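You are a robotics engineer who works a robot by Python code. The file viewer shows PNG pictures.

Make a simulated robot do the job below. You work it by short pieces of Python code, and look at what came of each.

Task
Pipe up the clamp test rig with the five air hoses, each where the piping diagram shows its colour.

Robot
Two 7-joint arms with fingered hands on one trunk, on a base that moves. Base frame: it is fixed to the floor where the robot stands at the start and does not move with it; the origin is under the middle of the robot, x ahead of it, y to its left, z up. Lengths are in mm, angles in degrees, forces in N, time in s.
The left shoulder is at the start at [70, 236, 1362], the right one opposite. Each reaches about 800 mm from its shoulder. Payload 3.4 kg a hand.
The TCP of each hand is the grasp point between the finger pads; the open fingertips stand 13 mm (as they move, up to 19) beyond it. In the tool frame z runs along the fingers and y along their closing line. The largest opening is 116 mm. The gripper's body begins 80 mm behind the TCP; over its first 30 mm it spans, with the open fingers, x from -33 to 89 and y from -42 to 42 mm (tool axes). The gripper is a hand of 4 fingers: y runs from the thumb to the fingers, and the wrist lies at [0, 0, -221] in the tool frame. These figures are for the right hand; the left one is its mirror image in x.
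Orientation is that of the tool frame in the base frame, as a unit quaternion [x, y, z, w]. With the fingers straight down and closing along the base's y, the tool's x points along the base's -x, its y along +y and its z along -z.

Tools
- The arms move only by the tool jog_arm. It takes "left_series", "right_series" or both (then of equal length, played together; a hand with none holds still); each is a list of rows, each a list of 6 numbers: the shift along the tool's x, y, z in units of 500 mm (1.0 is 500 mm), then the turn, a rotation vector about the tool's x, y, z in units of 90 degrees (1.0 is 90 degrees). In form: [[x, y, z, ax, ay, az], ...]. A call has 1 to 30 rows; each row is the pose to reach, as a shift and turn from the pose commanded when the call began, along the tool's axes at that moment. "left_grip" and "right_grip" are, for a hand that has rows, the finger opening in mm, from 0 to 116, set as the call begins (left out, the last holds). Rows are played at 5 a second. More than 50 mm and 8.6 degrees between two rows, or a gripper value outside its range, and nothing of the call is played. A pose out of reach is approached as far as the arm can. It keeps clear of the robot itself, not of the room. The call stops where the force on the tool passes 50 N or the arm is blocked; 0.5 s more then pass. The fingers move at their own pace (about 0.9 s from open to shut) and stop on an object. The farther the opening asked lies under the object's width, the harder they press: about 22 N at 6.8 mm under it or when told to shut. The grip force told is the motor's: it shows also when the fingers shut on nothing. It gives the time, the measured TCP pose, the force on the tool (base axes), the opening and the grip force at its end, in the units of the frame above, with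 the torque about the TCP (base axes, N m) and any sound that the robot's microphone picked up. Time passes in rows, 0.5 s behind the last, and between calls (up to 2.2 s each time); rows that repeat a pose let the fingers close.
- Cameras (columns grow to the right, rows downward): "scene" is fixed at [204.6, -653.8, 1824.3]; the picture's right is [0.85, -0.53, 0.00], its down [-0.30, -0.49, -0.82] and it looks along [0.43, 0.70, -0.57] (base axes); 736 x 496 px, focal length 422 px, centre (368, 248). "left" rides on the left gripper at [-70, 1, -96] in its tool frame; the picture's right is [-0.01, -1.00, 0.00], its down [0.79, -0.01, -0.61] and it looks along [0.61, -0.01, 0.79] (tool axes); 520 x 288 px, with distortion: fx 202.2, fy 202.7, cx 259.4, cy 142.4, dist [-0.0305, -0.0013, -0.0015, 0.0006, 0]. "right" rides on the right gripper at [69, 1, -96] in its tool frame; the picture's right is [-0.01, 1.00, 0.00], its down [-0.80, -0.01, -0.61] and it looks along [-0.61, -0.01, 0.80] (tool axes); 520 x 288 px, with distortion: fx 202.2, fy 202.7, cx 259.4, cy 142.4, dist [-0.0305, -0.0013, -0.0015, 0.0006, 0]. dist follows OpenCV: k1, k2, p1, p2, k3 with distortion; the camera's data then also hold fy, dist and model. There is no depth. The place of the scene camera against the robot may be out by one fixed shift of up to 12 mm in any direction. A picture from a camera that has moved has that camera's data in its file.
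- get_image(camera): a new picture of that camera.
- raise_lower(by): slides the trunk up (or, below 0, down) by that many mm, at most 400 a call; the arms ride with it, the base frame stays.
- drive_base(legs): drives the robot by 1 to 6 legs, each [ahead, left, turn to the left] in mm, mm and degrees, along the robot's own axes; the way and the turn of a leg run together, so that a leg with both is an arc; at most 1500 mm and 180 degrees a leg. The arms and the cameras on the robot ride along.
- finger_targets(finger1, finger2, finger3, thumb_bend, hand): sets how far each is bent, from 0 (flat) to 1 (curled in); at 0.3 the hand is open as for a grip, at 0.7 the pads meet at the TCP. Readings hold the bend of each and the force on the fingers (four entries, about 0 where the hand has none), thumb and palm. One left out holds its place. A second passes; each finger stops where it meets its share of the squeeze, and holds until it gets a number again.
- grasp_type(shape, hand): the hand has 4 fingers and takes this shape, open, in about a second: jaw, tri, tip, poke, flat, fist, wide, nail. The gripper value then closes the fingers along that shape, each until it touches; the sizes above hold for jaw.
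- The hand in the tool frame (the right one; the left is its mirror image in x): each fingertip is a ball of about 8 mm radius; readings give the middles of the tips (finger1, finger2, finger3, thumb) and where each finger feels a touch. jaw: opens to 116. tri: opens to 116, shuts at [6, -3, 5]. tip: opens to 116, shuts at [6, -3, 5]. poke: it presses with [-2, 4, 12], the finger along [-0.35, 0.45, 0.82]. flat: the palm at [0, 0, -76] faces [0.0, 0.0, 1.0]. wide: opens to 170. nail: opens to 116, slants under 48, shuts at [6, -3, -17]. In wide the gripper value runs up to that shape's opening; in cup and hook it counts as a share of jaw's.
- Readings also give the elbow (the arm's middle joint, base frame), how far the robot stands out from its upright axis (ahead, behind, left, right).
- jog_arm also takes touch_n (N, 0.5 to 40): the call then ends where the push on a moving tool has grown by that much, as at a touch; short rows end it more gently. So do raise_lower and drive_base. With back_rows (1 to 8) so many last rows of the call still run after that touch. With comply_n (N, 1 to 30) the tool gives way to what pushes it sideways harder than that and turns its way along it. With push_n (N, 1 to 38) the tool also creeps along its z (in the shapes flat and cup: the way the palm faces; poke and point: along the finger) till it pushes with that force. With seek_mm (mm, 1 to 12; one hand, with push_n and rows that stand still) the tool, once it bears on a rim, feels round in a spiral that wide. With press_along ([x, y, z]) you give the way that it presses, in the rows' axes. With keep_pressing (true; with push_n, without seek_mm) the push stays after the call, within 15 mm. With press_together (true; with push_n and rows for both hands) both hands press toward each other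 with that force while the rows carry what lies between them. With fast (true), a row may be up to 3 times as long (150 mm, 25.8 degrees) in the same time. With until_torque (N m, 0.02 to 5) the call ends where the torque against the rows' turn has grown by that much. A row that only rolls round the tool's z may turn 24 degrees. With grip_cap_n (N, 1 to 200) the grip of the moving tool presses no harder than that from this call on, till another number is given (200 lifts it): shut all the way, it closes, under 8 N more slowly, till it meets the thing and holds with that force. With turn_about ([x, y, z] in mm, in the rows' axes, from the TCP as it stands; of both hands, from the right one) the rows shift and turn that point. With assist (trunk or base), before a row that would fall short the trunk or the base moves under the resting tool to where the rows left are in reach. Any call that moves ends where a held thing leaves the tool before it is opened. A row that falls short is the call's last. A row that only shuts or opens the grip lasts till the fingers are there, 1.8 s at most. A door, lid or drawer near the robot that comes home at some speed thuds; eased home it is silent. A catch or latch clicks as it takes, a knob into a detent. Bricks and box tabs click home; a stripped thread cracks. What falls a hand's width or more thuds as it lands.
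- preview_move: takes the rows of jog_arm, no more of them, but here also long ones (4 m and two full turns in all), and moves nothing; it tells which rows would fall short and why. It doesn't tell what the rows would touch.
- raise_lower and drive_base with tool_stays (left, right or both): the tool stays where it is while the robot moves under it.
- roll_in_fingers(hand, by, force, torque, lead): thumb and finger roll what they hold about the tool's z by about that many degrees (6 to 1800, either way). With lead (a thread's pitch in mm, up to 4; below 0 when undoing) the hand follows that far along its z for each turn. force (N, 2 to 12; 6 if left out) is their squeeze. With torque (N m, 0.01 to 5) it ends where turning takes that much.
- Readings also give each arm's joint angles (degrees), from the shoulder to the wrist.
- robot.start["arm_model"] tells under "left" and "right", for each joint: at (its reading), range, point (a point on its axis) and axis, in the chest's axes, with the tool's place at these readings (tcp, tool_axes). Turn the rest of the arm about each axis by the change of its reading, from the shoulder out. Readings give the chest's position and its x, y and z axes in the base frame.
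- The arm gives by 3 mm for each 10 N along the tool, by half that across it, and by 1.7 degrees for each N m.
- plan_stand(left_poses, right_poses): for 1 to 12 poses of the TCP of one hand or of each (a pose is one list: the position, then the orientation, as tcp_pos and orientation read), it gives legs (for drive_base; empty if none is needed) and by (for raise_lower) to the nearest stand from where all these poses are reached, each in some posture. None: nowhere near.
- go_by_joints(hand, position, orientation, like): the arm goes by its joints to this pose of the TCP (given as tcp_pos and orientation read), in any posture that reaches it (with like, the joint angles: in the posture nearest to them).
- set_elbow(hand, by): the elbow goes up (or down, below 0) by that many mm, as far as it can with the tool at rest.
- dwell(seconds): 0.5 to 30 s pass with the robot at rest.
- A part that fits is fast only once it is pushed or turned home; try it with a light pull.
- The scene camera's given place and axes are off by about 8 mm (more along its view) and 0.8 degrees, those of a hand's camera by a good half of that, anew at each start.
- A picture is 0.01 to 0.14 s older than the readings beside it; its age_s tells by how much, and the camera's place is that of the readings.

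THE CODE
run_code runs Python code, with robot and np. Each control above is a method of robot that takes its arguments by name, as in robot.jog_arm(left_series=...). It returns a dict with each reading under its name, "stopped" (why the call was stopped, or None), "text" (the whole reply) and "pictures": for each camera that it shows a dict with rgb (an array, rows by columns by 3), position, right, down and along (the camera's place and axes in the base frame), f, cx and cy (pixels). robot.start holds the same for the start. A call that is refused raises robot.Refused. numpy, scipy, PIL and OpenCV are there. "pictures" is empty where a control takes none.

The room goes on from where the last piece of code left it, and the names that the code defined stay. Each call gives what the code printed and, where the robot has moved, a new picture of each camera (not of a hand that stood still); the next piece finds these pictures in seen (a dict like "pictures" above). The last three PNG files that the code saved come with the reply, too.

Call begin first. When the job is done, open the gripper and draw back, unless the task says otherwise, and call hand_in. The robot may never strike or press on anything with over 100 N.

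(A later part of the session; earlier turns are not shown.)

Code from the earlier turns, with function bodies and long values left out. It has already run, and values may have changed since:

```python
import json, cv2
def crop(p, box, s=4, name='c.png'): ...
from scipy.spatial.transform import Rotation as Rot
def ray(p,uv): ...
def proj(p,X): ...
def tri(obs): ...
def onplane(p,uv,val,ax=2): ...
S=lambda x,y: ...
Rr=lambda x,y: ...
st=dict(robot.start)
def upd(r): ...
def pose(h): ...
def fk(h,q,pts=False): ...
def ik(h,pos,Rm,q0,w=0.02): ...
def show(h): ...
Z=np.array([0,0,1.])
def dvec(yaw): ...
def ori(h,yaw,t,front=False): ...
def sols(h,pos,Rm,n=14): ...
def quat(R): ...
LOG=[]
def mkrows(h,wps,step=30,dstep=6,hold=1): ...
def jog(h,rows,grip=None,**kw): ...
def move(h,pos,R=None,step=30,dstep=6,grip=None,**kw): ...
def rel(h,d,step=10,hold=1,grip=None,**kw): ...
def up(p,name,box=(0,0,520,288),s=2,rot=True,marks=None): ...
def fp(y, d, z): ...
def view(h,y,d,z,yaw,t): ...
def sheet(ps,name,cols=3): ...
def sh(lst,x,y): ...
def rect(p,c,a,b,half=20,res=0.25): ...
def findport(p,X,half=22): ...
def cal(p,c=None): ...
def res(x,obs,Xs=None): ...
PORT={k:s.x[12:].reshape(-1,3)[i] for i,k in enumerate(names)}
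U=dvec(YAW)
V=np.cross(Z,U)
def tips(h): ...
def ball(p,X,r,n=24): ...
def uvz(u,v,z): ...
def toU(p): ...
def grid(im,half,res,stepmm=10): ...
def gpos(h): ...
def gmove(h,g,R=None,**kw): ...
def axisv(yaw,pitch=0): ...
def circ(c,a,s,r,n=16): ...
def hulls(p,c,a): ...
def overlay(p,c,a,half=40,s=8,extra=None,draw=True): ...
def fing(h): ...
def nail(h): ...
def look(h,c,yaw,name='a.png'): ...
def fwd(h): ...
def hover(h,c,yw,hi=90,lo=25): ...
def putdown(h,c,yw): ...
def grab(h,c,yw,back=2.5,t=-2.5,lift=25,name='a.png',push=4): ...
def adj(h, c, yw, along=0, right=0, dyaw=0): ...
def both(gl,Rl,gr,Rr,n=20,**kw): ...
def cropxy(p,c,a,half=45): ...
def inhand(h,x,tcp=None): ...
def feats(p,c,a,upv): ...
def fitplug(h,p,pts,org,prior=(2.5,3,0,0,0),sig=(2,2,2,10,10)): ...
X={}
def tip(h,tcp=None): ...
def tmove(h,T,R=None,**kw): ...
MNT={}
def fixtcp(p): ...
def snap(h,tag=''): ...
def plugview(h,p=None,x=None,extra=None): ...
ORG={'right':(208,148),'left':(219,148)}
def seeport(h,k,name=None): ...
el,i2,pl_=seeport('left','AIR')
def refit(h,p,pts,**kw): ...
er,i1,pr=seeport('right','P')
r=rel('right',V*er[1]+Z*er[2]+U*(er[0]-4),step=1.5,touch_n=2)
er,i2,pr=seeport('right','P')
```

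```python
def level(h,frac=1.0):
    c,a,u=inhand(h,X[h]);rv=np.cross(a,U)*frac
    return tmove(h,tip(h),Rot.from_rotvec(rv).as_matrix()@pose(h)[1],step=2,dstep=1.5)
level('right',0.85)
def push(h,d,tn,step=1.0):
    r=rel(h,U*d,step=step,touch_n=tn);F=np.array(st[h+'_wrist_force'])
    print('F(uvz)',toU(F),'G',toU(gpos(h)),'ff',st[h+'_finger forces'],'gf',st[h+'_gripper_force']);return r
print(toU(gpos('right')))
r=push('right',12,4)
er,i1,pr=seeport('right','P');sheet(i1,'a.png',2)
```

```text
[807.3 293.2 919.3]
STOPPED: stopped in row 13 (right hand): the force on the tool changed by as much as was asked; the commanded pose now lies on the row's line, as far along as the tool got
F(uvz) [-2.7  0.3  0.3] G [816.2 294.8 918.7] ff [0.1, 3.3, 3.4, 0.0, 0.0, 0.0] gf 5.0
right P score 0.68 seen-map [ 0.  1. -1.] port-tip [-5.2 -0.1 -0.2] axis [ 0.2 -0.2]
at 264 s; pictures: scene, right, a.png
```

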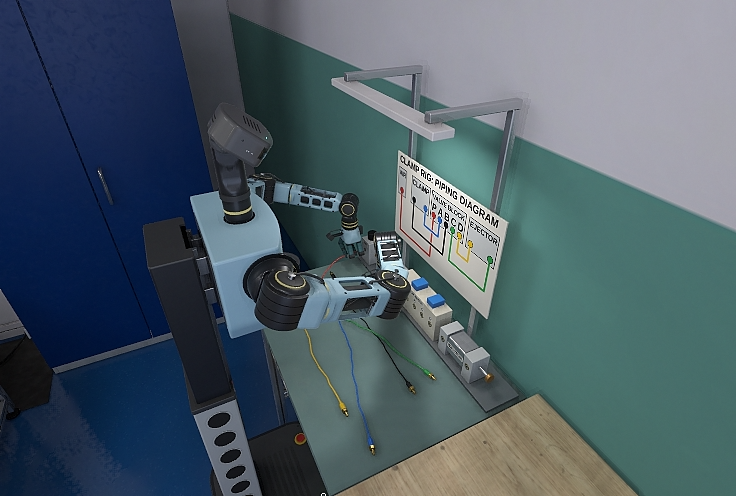

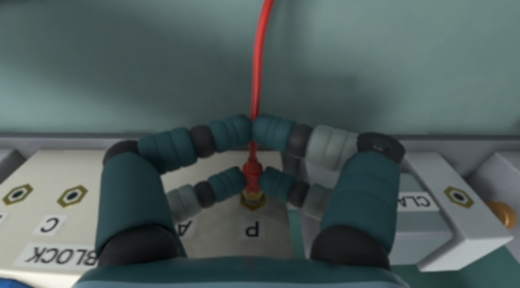

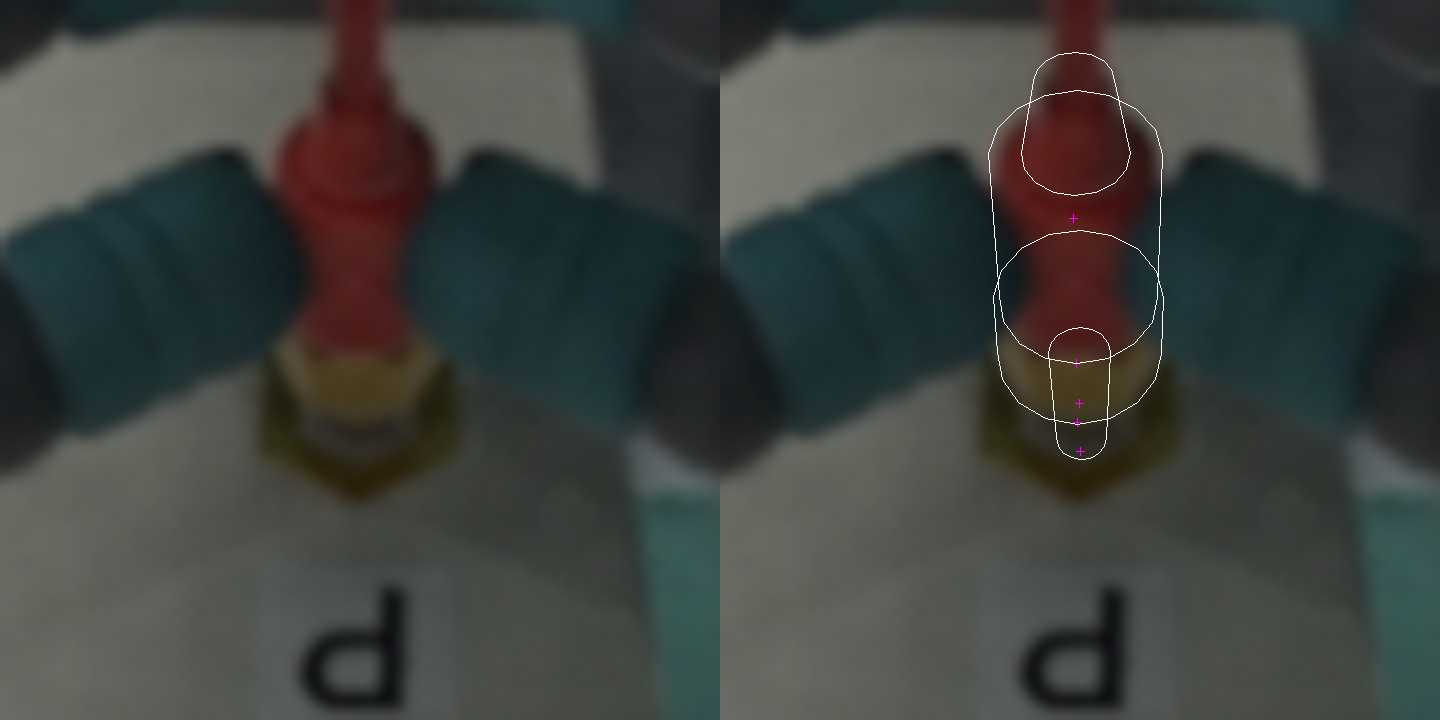

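```python
ims=[]
for i in range(2):
    r=push('right',3,12)
    ims.append(plugview('right')[1][0])
sheet(ims,'a.png',2);fing('right');print(st.get('right_touch'))
```

```text
F(uvz) [-3.6  0.4  0.6] G [818.5 294.4 919.8] ff [0.0, 3.2, 3.5, 0.0, 0.0, 0.0] gf 4.6
F(uvz) [-6.7 -0.5 -0.2] G [820.7 294.3 919.5] ff [0.1, 3.0, 3.5, 0.0, 0.0, 0.0] gf 5.2
right w 0.0 gf 5.2 ff [0.1, 3.0, 3.5, 0.0, 0.0, 0.0] tips [[19.3, 6.9, -17.0], [-18.5, 10.2, -18.4], [-19.3, -11.3, -18.1], [19.5, -5.1, -17.7]] F [-6.7, 0.1, -0.2]
[None, [-17.3, 4.3, -14.9], [-19.1, -5.7, -15.3], None]
at 266 s; pictures: scene, right, a.png
```

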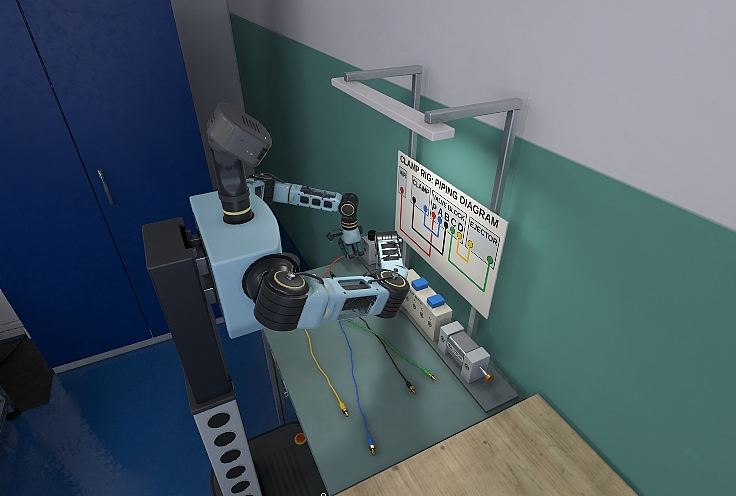

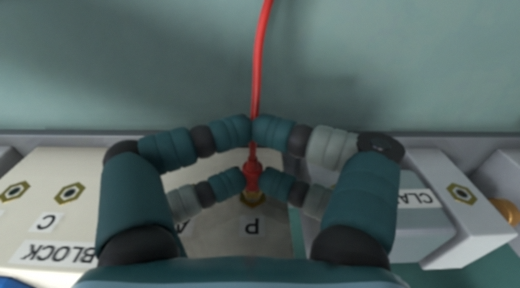

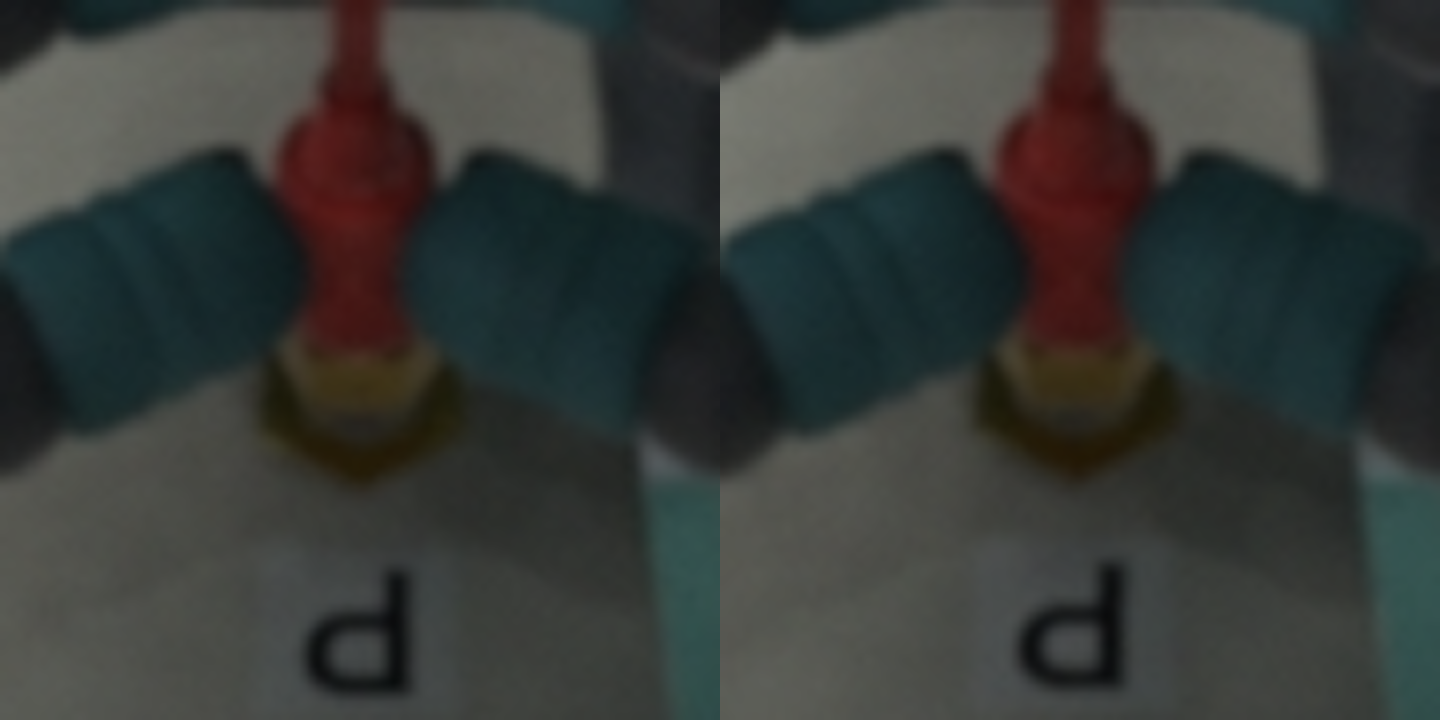

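```python
ims=[]
for i in range(2):
    r=push('right',2.5,12)
    ims.append(plugview('right')[1][0])
sheet(ims,'a.png',2);fing('right');print(st.get('right_touch'))
```

```text
F(uvz) [-8.9 -0.2  0.7] G [821.3 294.  918.5] ff [0.0, 2.8, 3.2, 0.0, 0.1, 0.1] gf 5.2
F(uvz) [-9.  -0.3  4.2] G [824.7 294.6 921.2] ff [0.0, 2.1, 2.7, 0.1, 0.0, 0.1] gf 5.2
right w 0.0 gf 5.2 ff [0.0, 2.1, 2.7, 0.1, 0.0, 0.1] tips [[18.7, 6.9, -18.5], [-18.8, 7.8, -18.5], [-19.0, -10.3, -18.9], [18.9, -5.7, -18.4]] F [-9.0, 0.5, 4.2]
[None, [-18.7, 5.1, -11.3], [-22.9, -7.5, -11.1], None]
at 268 s; pictures: scene, right, a.png
```

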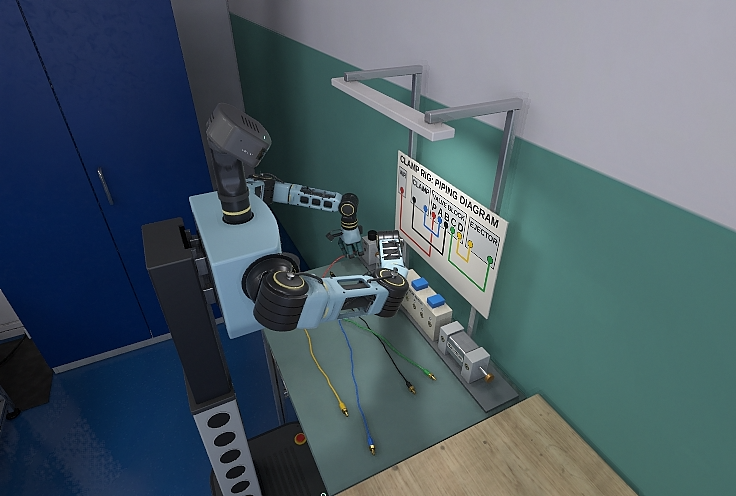

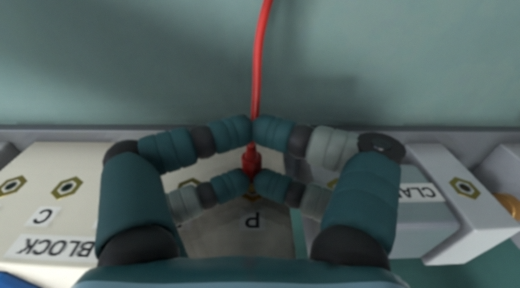

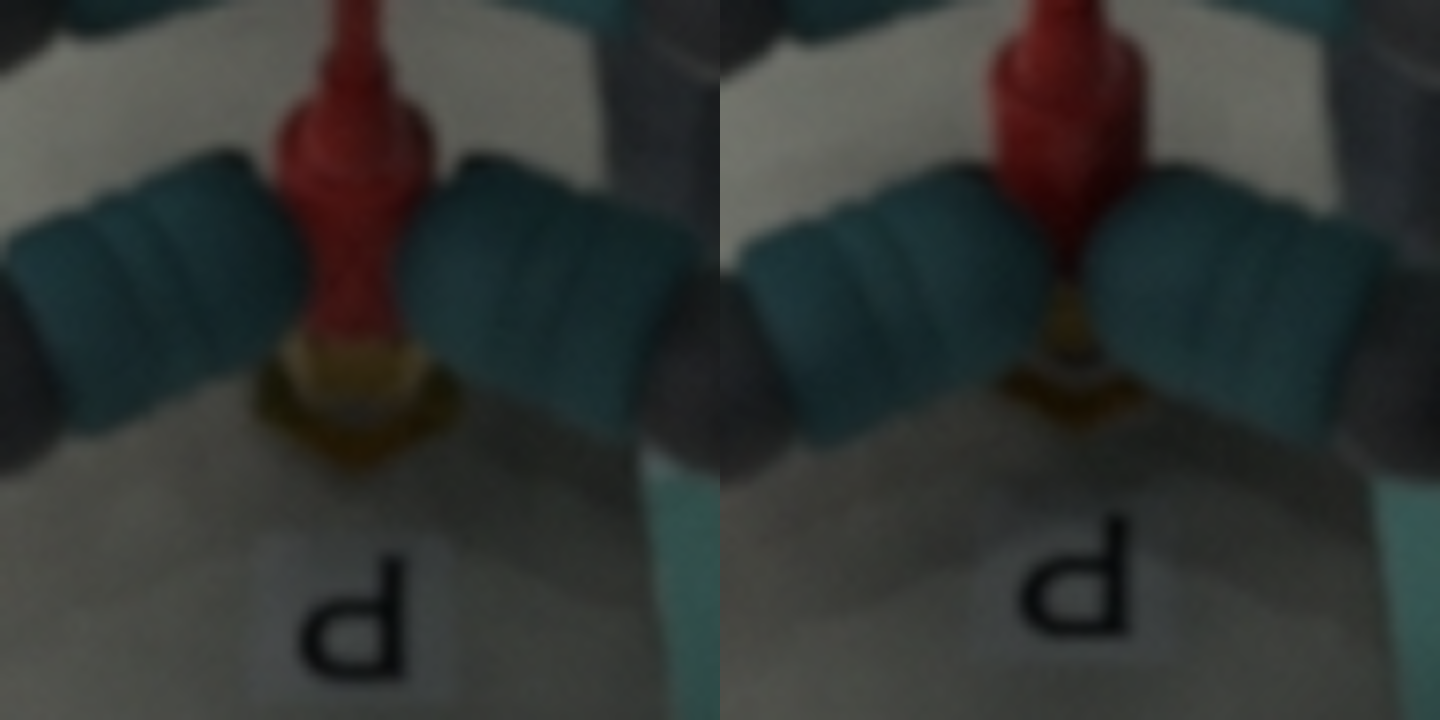

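```python
jog('right',[[0]*6]*4,grip=24);fing('right')
p,ims=plugview('right');sheet(ims[:1],'a.png',1);print(toU(gpos('right')))
```

```text
right w 23.5 gf 0.0 ff [0.0, 0.0, 0.0, 0.1, 0.1, 0.1] tips [[19.0, 19.9, -17.8], [-18.5, 19.9, -17.0], [-19.0, -20.5, -17.1], [18.7, -19.9, -17.2]] F [-0.1, -0.3, 0.0]
[825.2 294.1 921.2]
at 271 s; pictures: scene, right, a.png
```

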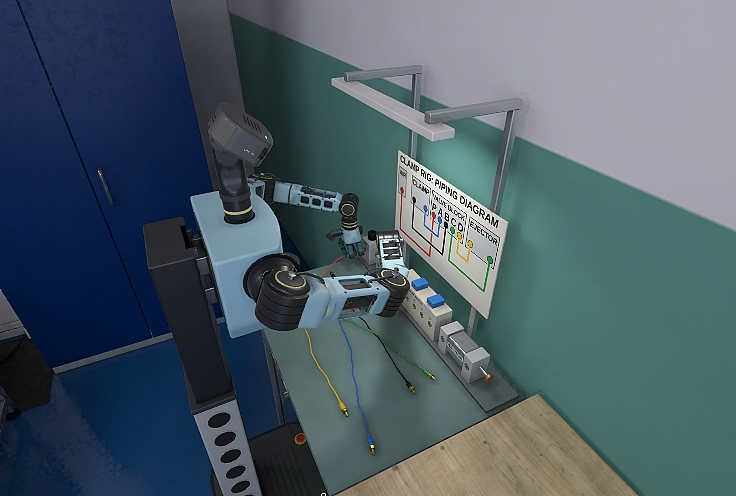

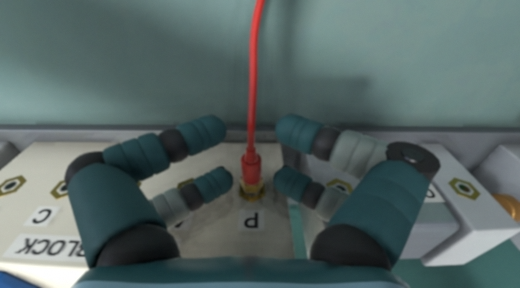

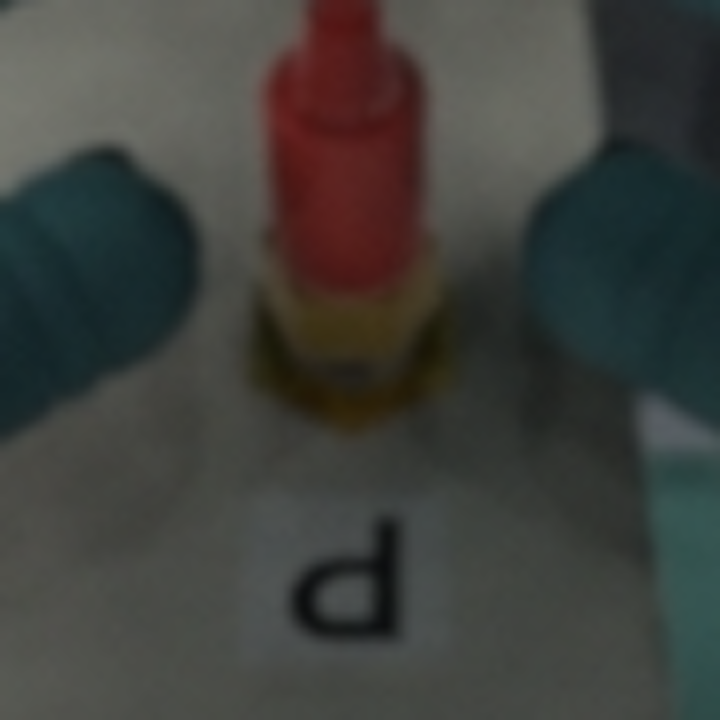

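```python
rel('right',uvz(-7,-1,-8.7),step=3,touch_n=3);print(toU(gpos('right')))
i0=plugview('right')[1][0]
jog('right',[[0]*6]*4,grip=0);fing('right');print(st.get('right_touch'))
i1=plugview('right')[1][0]
sheet([i0,i1],'a.png',2)
```

```text
[819.8 294.1 909.9]
right w 0.5 gf 22.4 ff [0.0, 19.1, 19.3, 0.1, 0.0, 0.0] tips [[19.2, 7.6, -18.0], [-19.6, 11.5, -18.3], [-18.9, -11.5, -18.4], [19.2, -6.5, -17.9]] F [1.6, -0.6, 0.3]
[None, [-19.3, 7.3, -19.2], [-19.2, -6.4, -18.9], None]
at 274 s; pictures: scene, right, a.png
```

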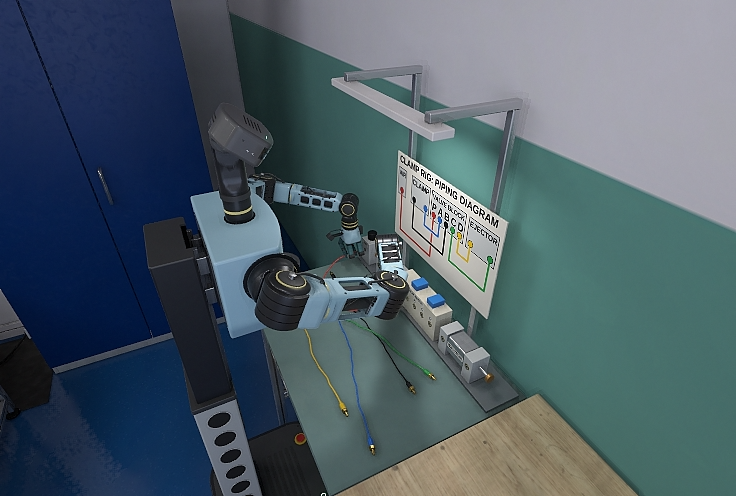

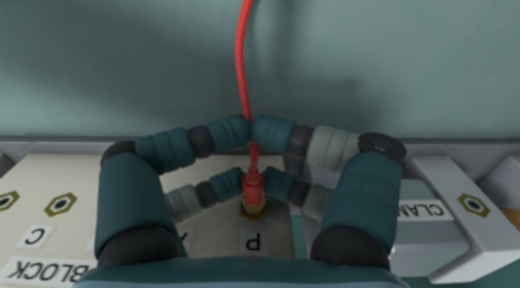

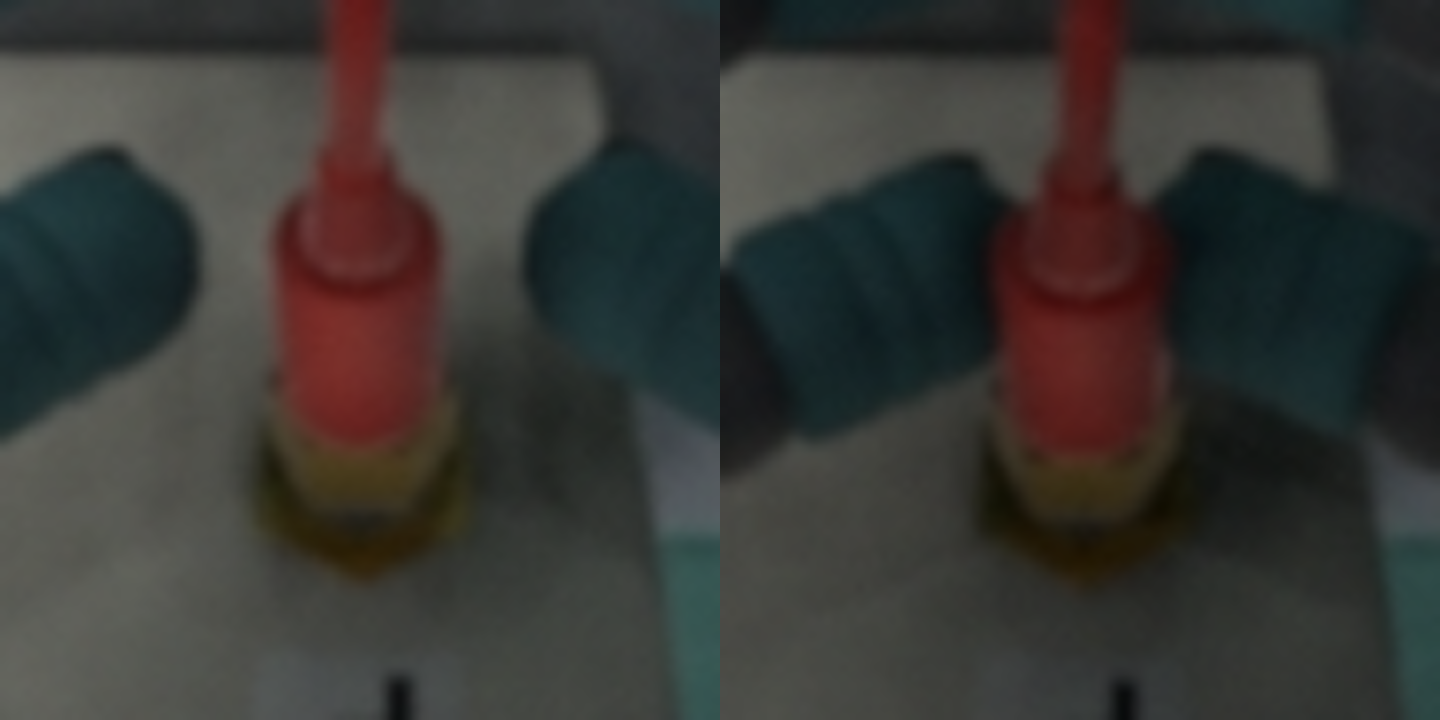

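```python
ims=[]
for d in (5,3,3):
    r=push('right',d,25)
    ims.append(plugview('right')[1][0]);print([l for l in r['text'].split('\n') if not l.startswith(('left','right','trunk','robot','stands','chest'))])
sheet(ims,'a.png',3);fing('right');print(st.get('right_touch'))
```

```text
F(uvz) [-11.   -0.3  -0.5] G [822.  294.  910.3] ff [0.0, 19.0, 19.7, 0.0, 0.0, 0.0] gf 21.9
['clock: 275.4']
  >> heard: snap
F(uvz) [-10.6  -0.4   0.3] G [825.1 293.5 910.6] ff [0.1, 19.1, 20.0, 0.1, 0.1, 0.0] gf 21.9
['clock: 276.8', 'heard: snap']
F(uvz) [-12.7   0.   -0.8] G [827.3 293.4 909.7] ff [0.0, 19.2, 20.0, 0.0, 0.1, 0.0] gf 22.3
['clock: 277.7']
right w 0.4 gf 22.3 ff [0.0, 19.2, 20.0, 0.0, 0.1, 0.0] tips [[18.7, 7.5, -17.8], [-19.6, 11.5, -18.3], [-18.9, -11.5, -18.4], [19.2, -6.5, -17.9]] F [-12.6, 1.2, -0.8]
[None, [-18.6, 6.6, -18.9], [-19.4, -6.1, -19.6], None]
at 278 s; pictures: scene, right
```

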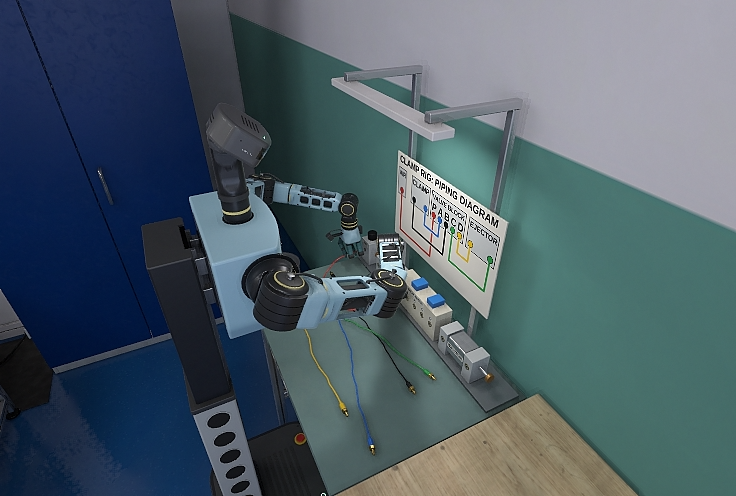

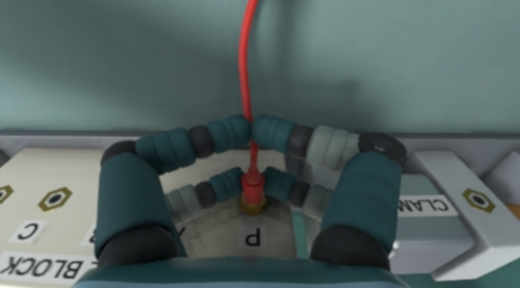

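```python
r=push('right',2.5,12);i0=plugview('right')[1][0]
r=push('right',-5,25);
r=push('right',-3,6);i1=plugview('right')[1][0]
sheet([i0,i1],'a.png',2)
```

```text
F(uvz) [-19.4  -2.5   0.2] G [827.7 293.5 909.9] ff [0.0, 19.0, 21.0, 0.0, 0.0, 0.0] gf 21.9
F(uvz) [-9.7  0.4 -0.2] G [827.2 293.4 909.6] ff [0.0, 19.5, 19.8, 0.0, 0.0, 0.0] gf 21.6
F(uvz) [-1.9  2.1  0.2] G [826.2 292.3 909.5] ff [0.0, 19.9, 19.0, 0.0, 0.1, 0.0] gf 21.7
at 281 s; pictures: scene, a.png
```

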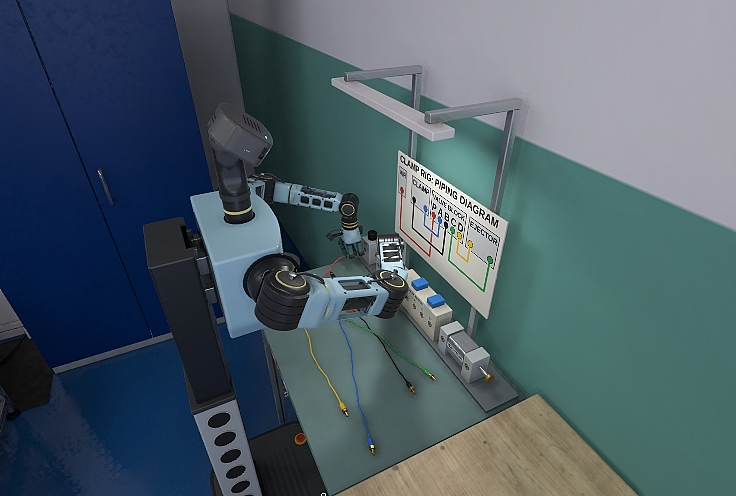

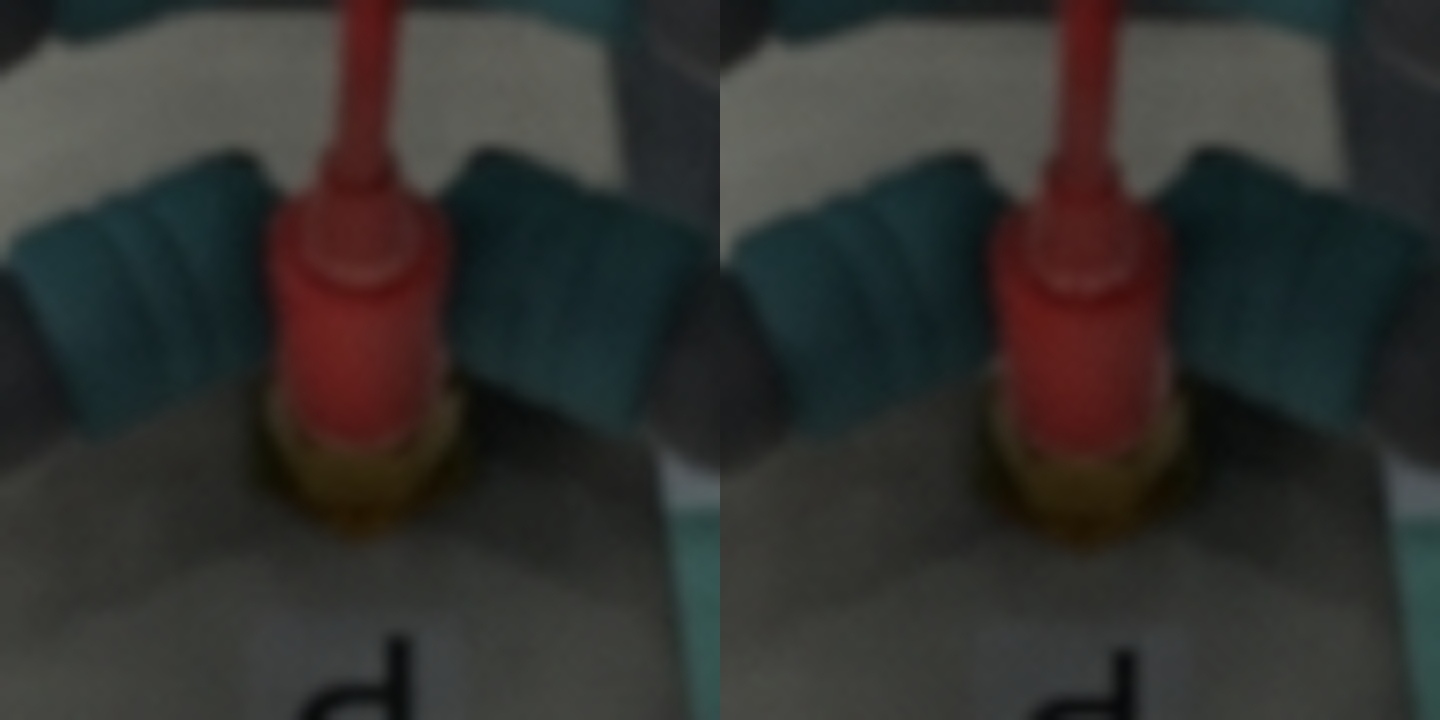

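```python
r=push('right',-3.5,9);i1=plugview('right')[1][0]
r=push('right',2.5,9)
jog('right',[[0]*6]*4,grip=22);fing('right');i2=plugview('right')[1][0]
sheet([i1,i2],'a.png',2)
```

```text
F(uvz) [4.8 1.3 0. ] G [826.4 293.2 909.7] ff [0.0, 19.9, 18.5, 0.0, 0.1, 0.0] gf 21.9
F(uvz) [ 2.   1.5 -0.6] G [826.6 293.2 909.7] ff [0.0, 19.5, 18.4, 0.0, 0.0, 0.1] gf 22.3
right w 22.9 gf 0.2 ff [0.0, 0.1, 0.0, 0.0, 0.0, 0.0] tips [[18.9, 19.0, -18.4], [-19.3, 19.0, -17.9], [-19.7, -18.8, -18.2], [18.6, -19.1, -18.1]] F [-0.2, 0.3, 0.7]
at 285 s; pictures: scene, right, a.png
```

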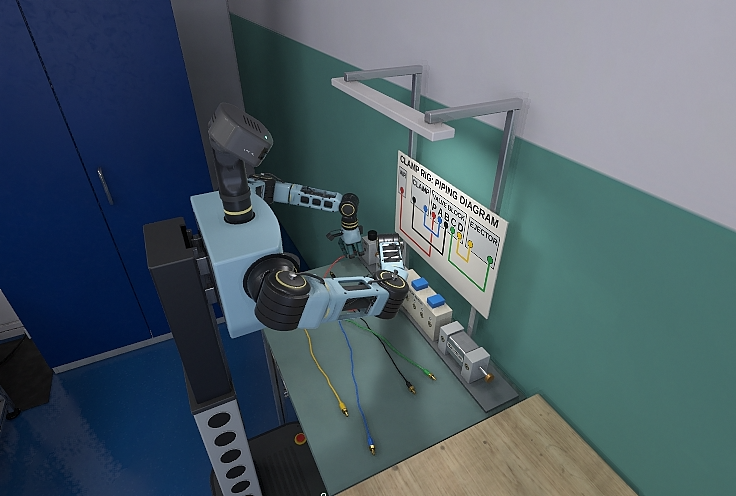

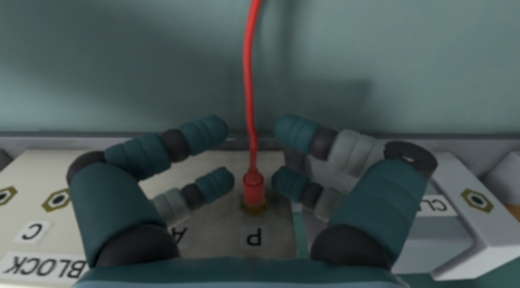

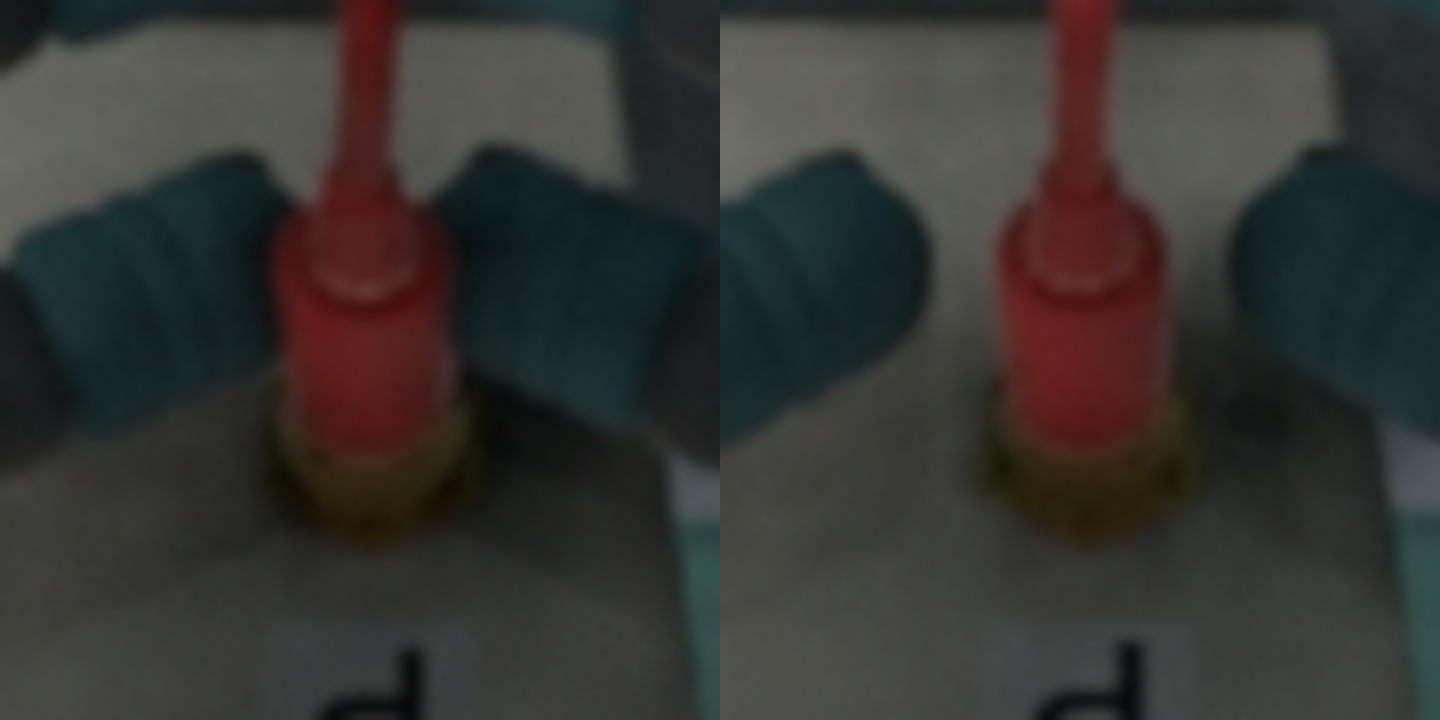

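```python
def retreat(h,dz=45,back=6):
    r=rel(h,Z*dz-U*back,step=6,touch_n=4)
    if not r['stopped']: rel(h,Z*40-U*60,step=20)
    return r
retreat('right')
fing('left')
el,i2,pl_=seeport('left','AIR','a.png')
```

```text
left w 0.0 gf 5.4 ff [0.0, 2.9, 2.5, 0.0, 0.0, 0.0] tips [[-19.5, 6.9, -16.9], [19.3, 12.0, -18.4], [19.1, -11.3, -18.1], [-18.1, -5.9, -16.5]] F [0.9, -0.8, -0.5]
left AIR score 0.93 seen-map [-0.  -0.8  0.5] port-tip [11.3 -0.8  0.2] axis [ 2.2 -2.4]
at 289 s; pictures: scene, right, a.png
```

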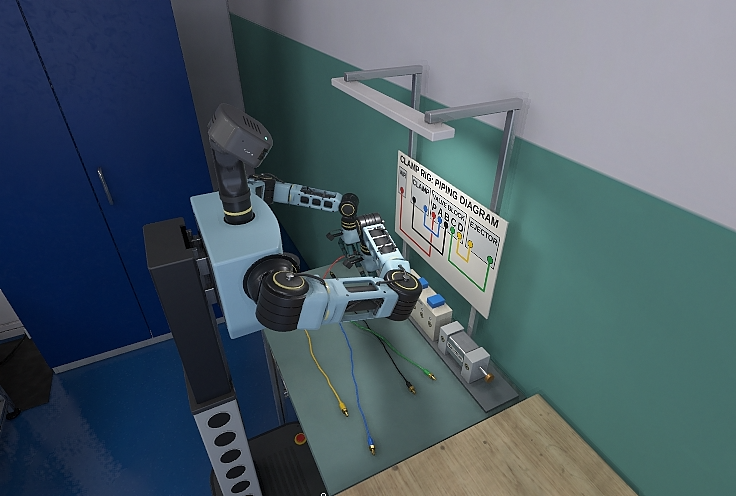

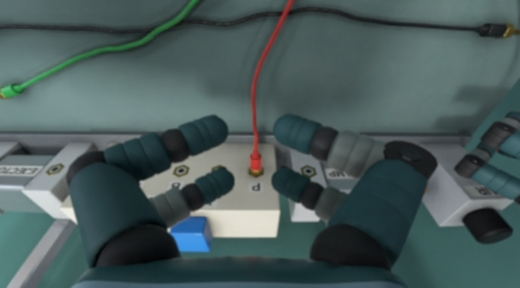

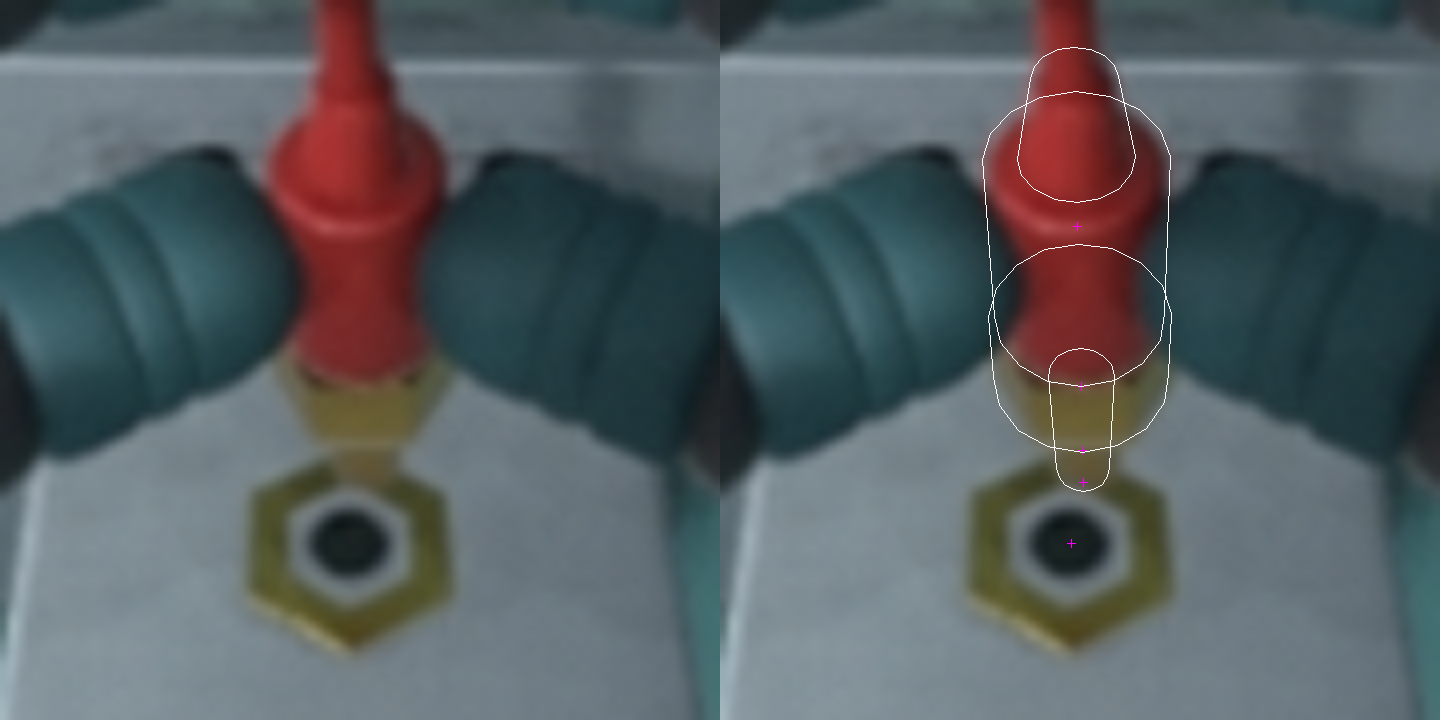

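```python
level('left',0.85)
el,i1,pl_=seeport('left','AIR')
r=rel('left',V*el[1]+Z*el[2]+U*(el[0]-5),step=1.5,touch_n=2)
el,i1,pl_=seeport('left','AIR')
print(toU(gpos('left')))
if np.hypot(*el[1:])<1.3:
    r=push('left',el[0]+8,4)
el,i2,pl_=seeport('left','AIR');sheet(i1+i2,'a.png',2)
```

```text
left AIR score 0.93 seen-map [-0.  -0.7 -1. ] port-tip [12.  -1.3  0.2] axis [ 0.2 -0.4]
left AIR score 0.86 seen-map [-0.  -0.2 -0.8] port-tip [4.8 1.  0.8] axis [ 0.2 -0.5]
[809.  558.1 916.6]
STOPPED: stopped in row 12 (left hand): the force on the tool changed by as much as was asked; the commanded pose now lies on the row's line, as far along as the tool got
F(uvz) [-3.7  0.4  0.3] G [816.6 558.4 916.6] ff [0.0, 2.7, 2.4, 0.1, 0.1, 0.1] gf 5.0
left AIR score 0.68 seen-map [-0.  -1.5 -0. ] port-tip [-5.3  0.4  0.8] axis [ 0.2 -0.4]
at 294 s; pictures: scene, left, a.png
```

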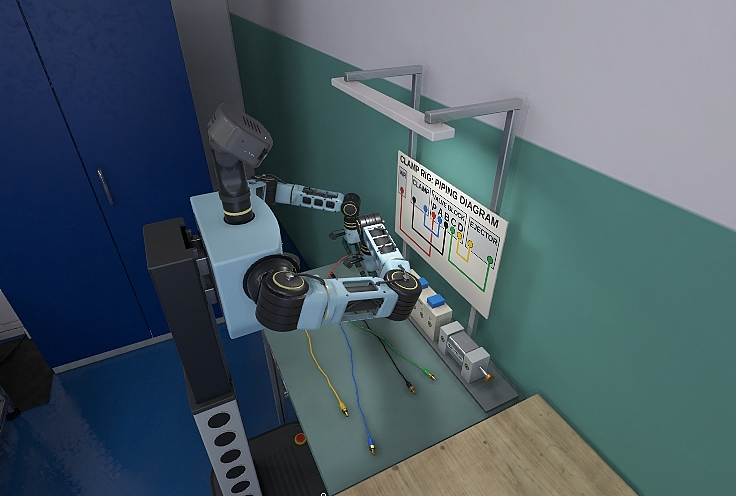

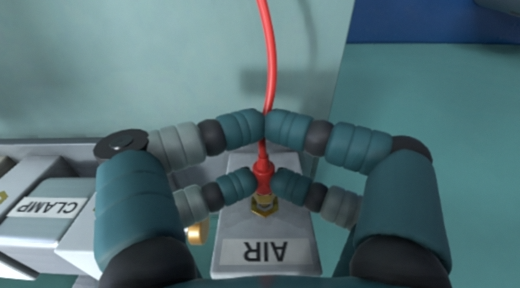

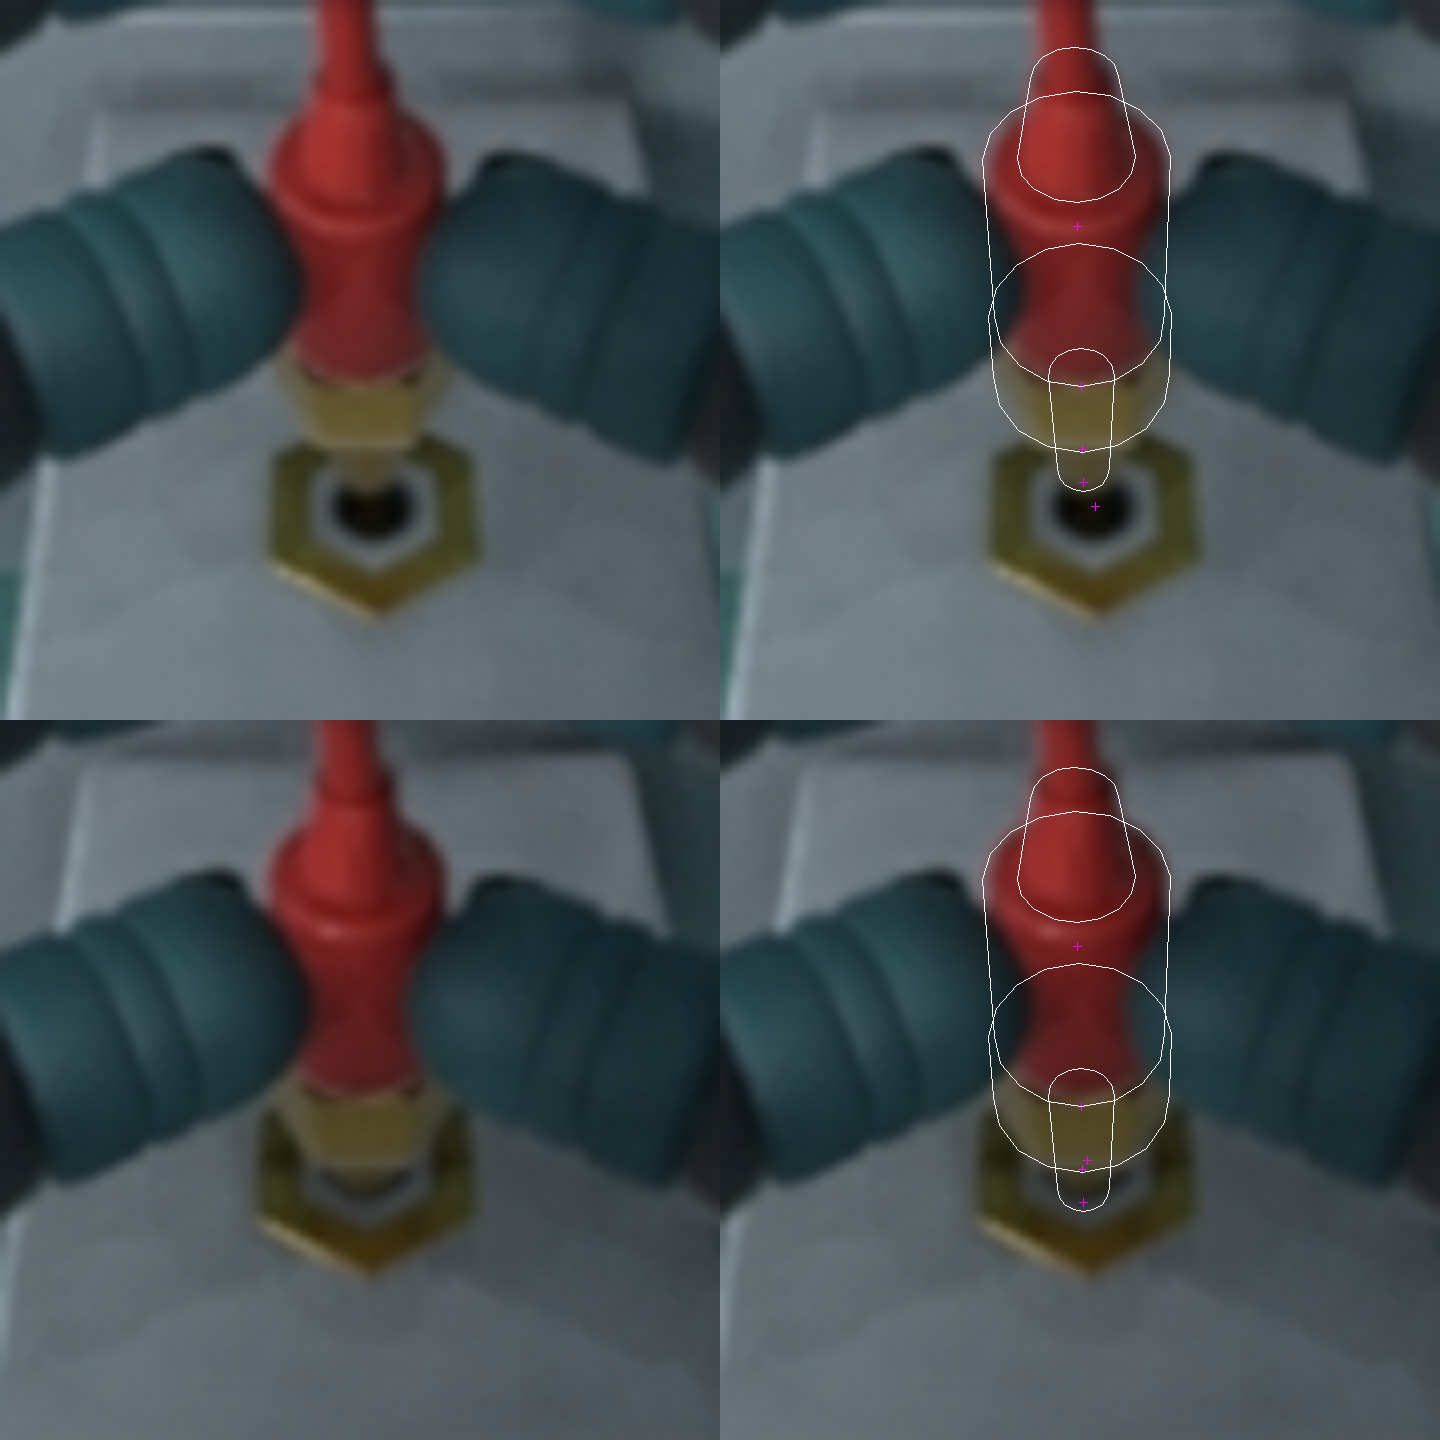

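```python
ims=[]
for d in (2.5,2):
    r=push('left',d,6);ims.append(plugview('left')[1][0])
    if -np.array(st['left_wrist_force'])@U>5.5: break
sheet(ims,'a.png',2);print(st.get('left_touch'))
```

```text
F(uvz) [-5.1 -0.2 -0.2] G [816.9 558.4 916.7] ff [0.1, 2.7, 2.5, 0.1, 0.0, 0.0] gf 4.8
F(uvz) [-4.5 -0.3 -0.6] G [820.  557.9 916.6] ff [0.1, 2.8, 2.4, 0.0, 0.0, 0.0] gf 4.5
[None, [17.6, 5.9, -14.5], [18.4, -4.5, -15.7], None]
at 296 s; pictures: scene, left, a.png
```

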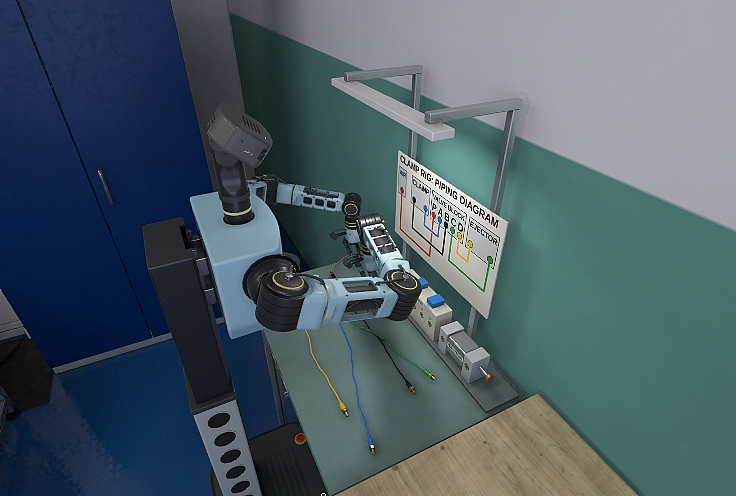

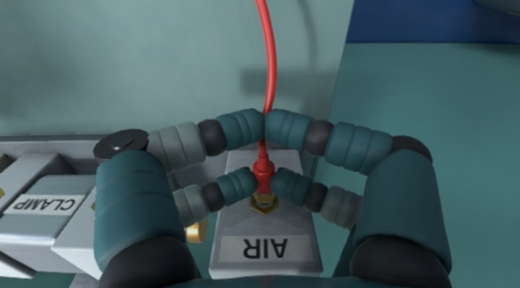

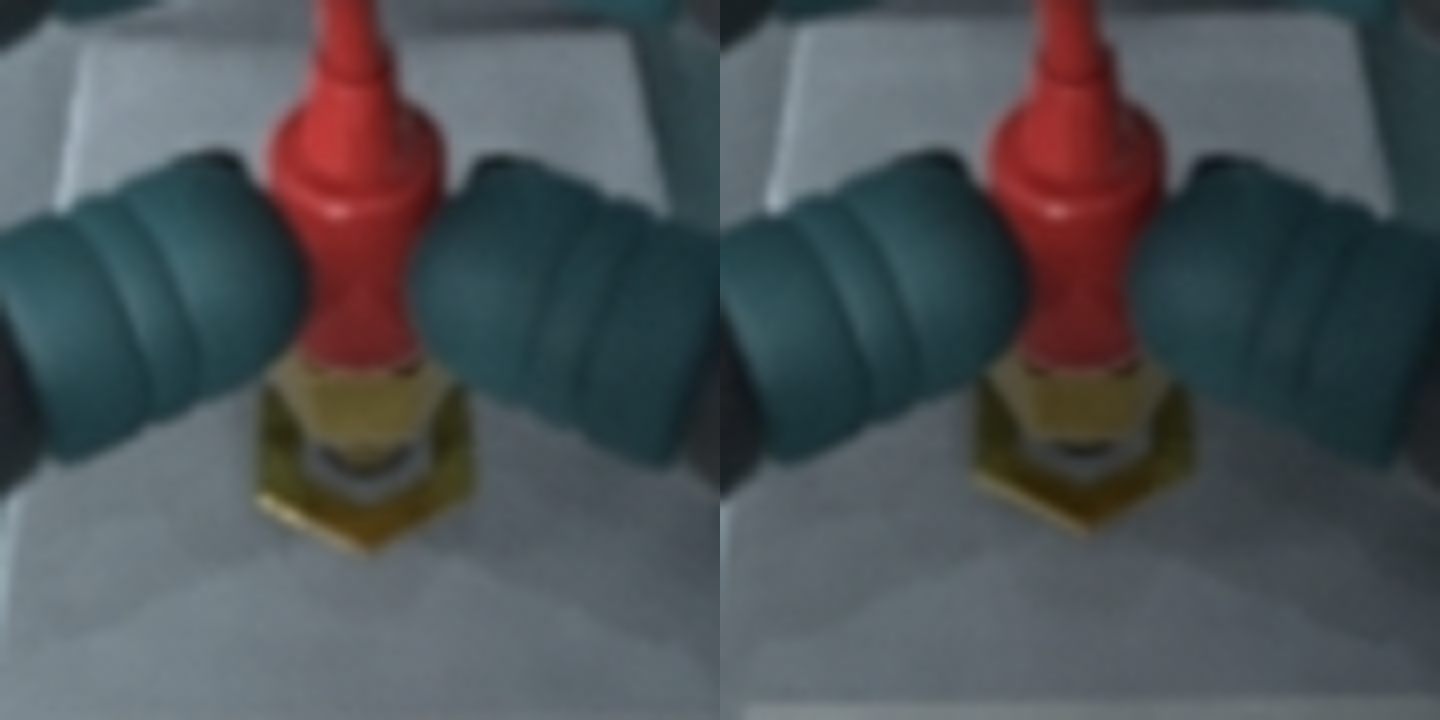

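```python
r=push('left',2.5,6);i0=plugview('left')[1][0]
jog('left',[[0]*6]*4,grip=22);i1=plugview('left')[1][0];print(toU(gpos('left')))
rel('left',uvz(-2,0,-6.5),step=3,touch_n=3);print(toU(gpos('left')))
i2=plugview('left')[1][0]
sheet([i0,i1,i2],'a.png',2)
```

```text
F(uvz) [-8.4 -0.2  0.4] G [821.6 558.4 917.6] ff [0.0, 3.0, 2.7, 0.0, 0.0, 0.1] gf 4.8
[821.9 558.7 917.2]
[821.7 558.4 910.7]
at 300 s; pictures: scene, left, a.png
```

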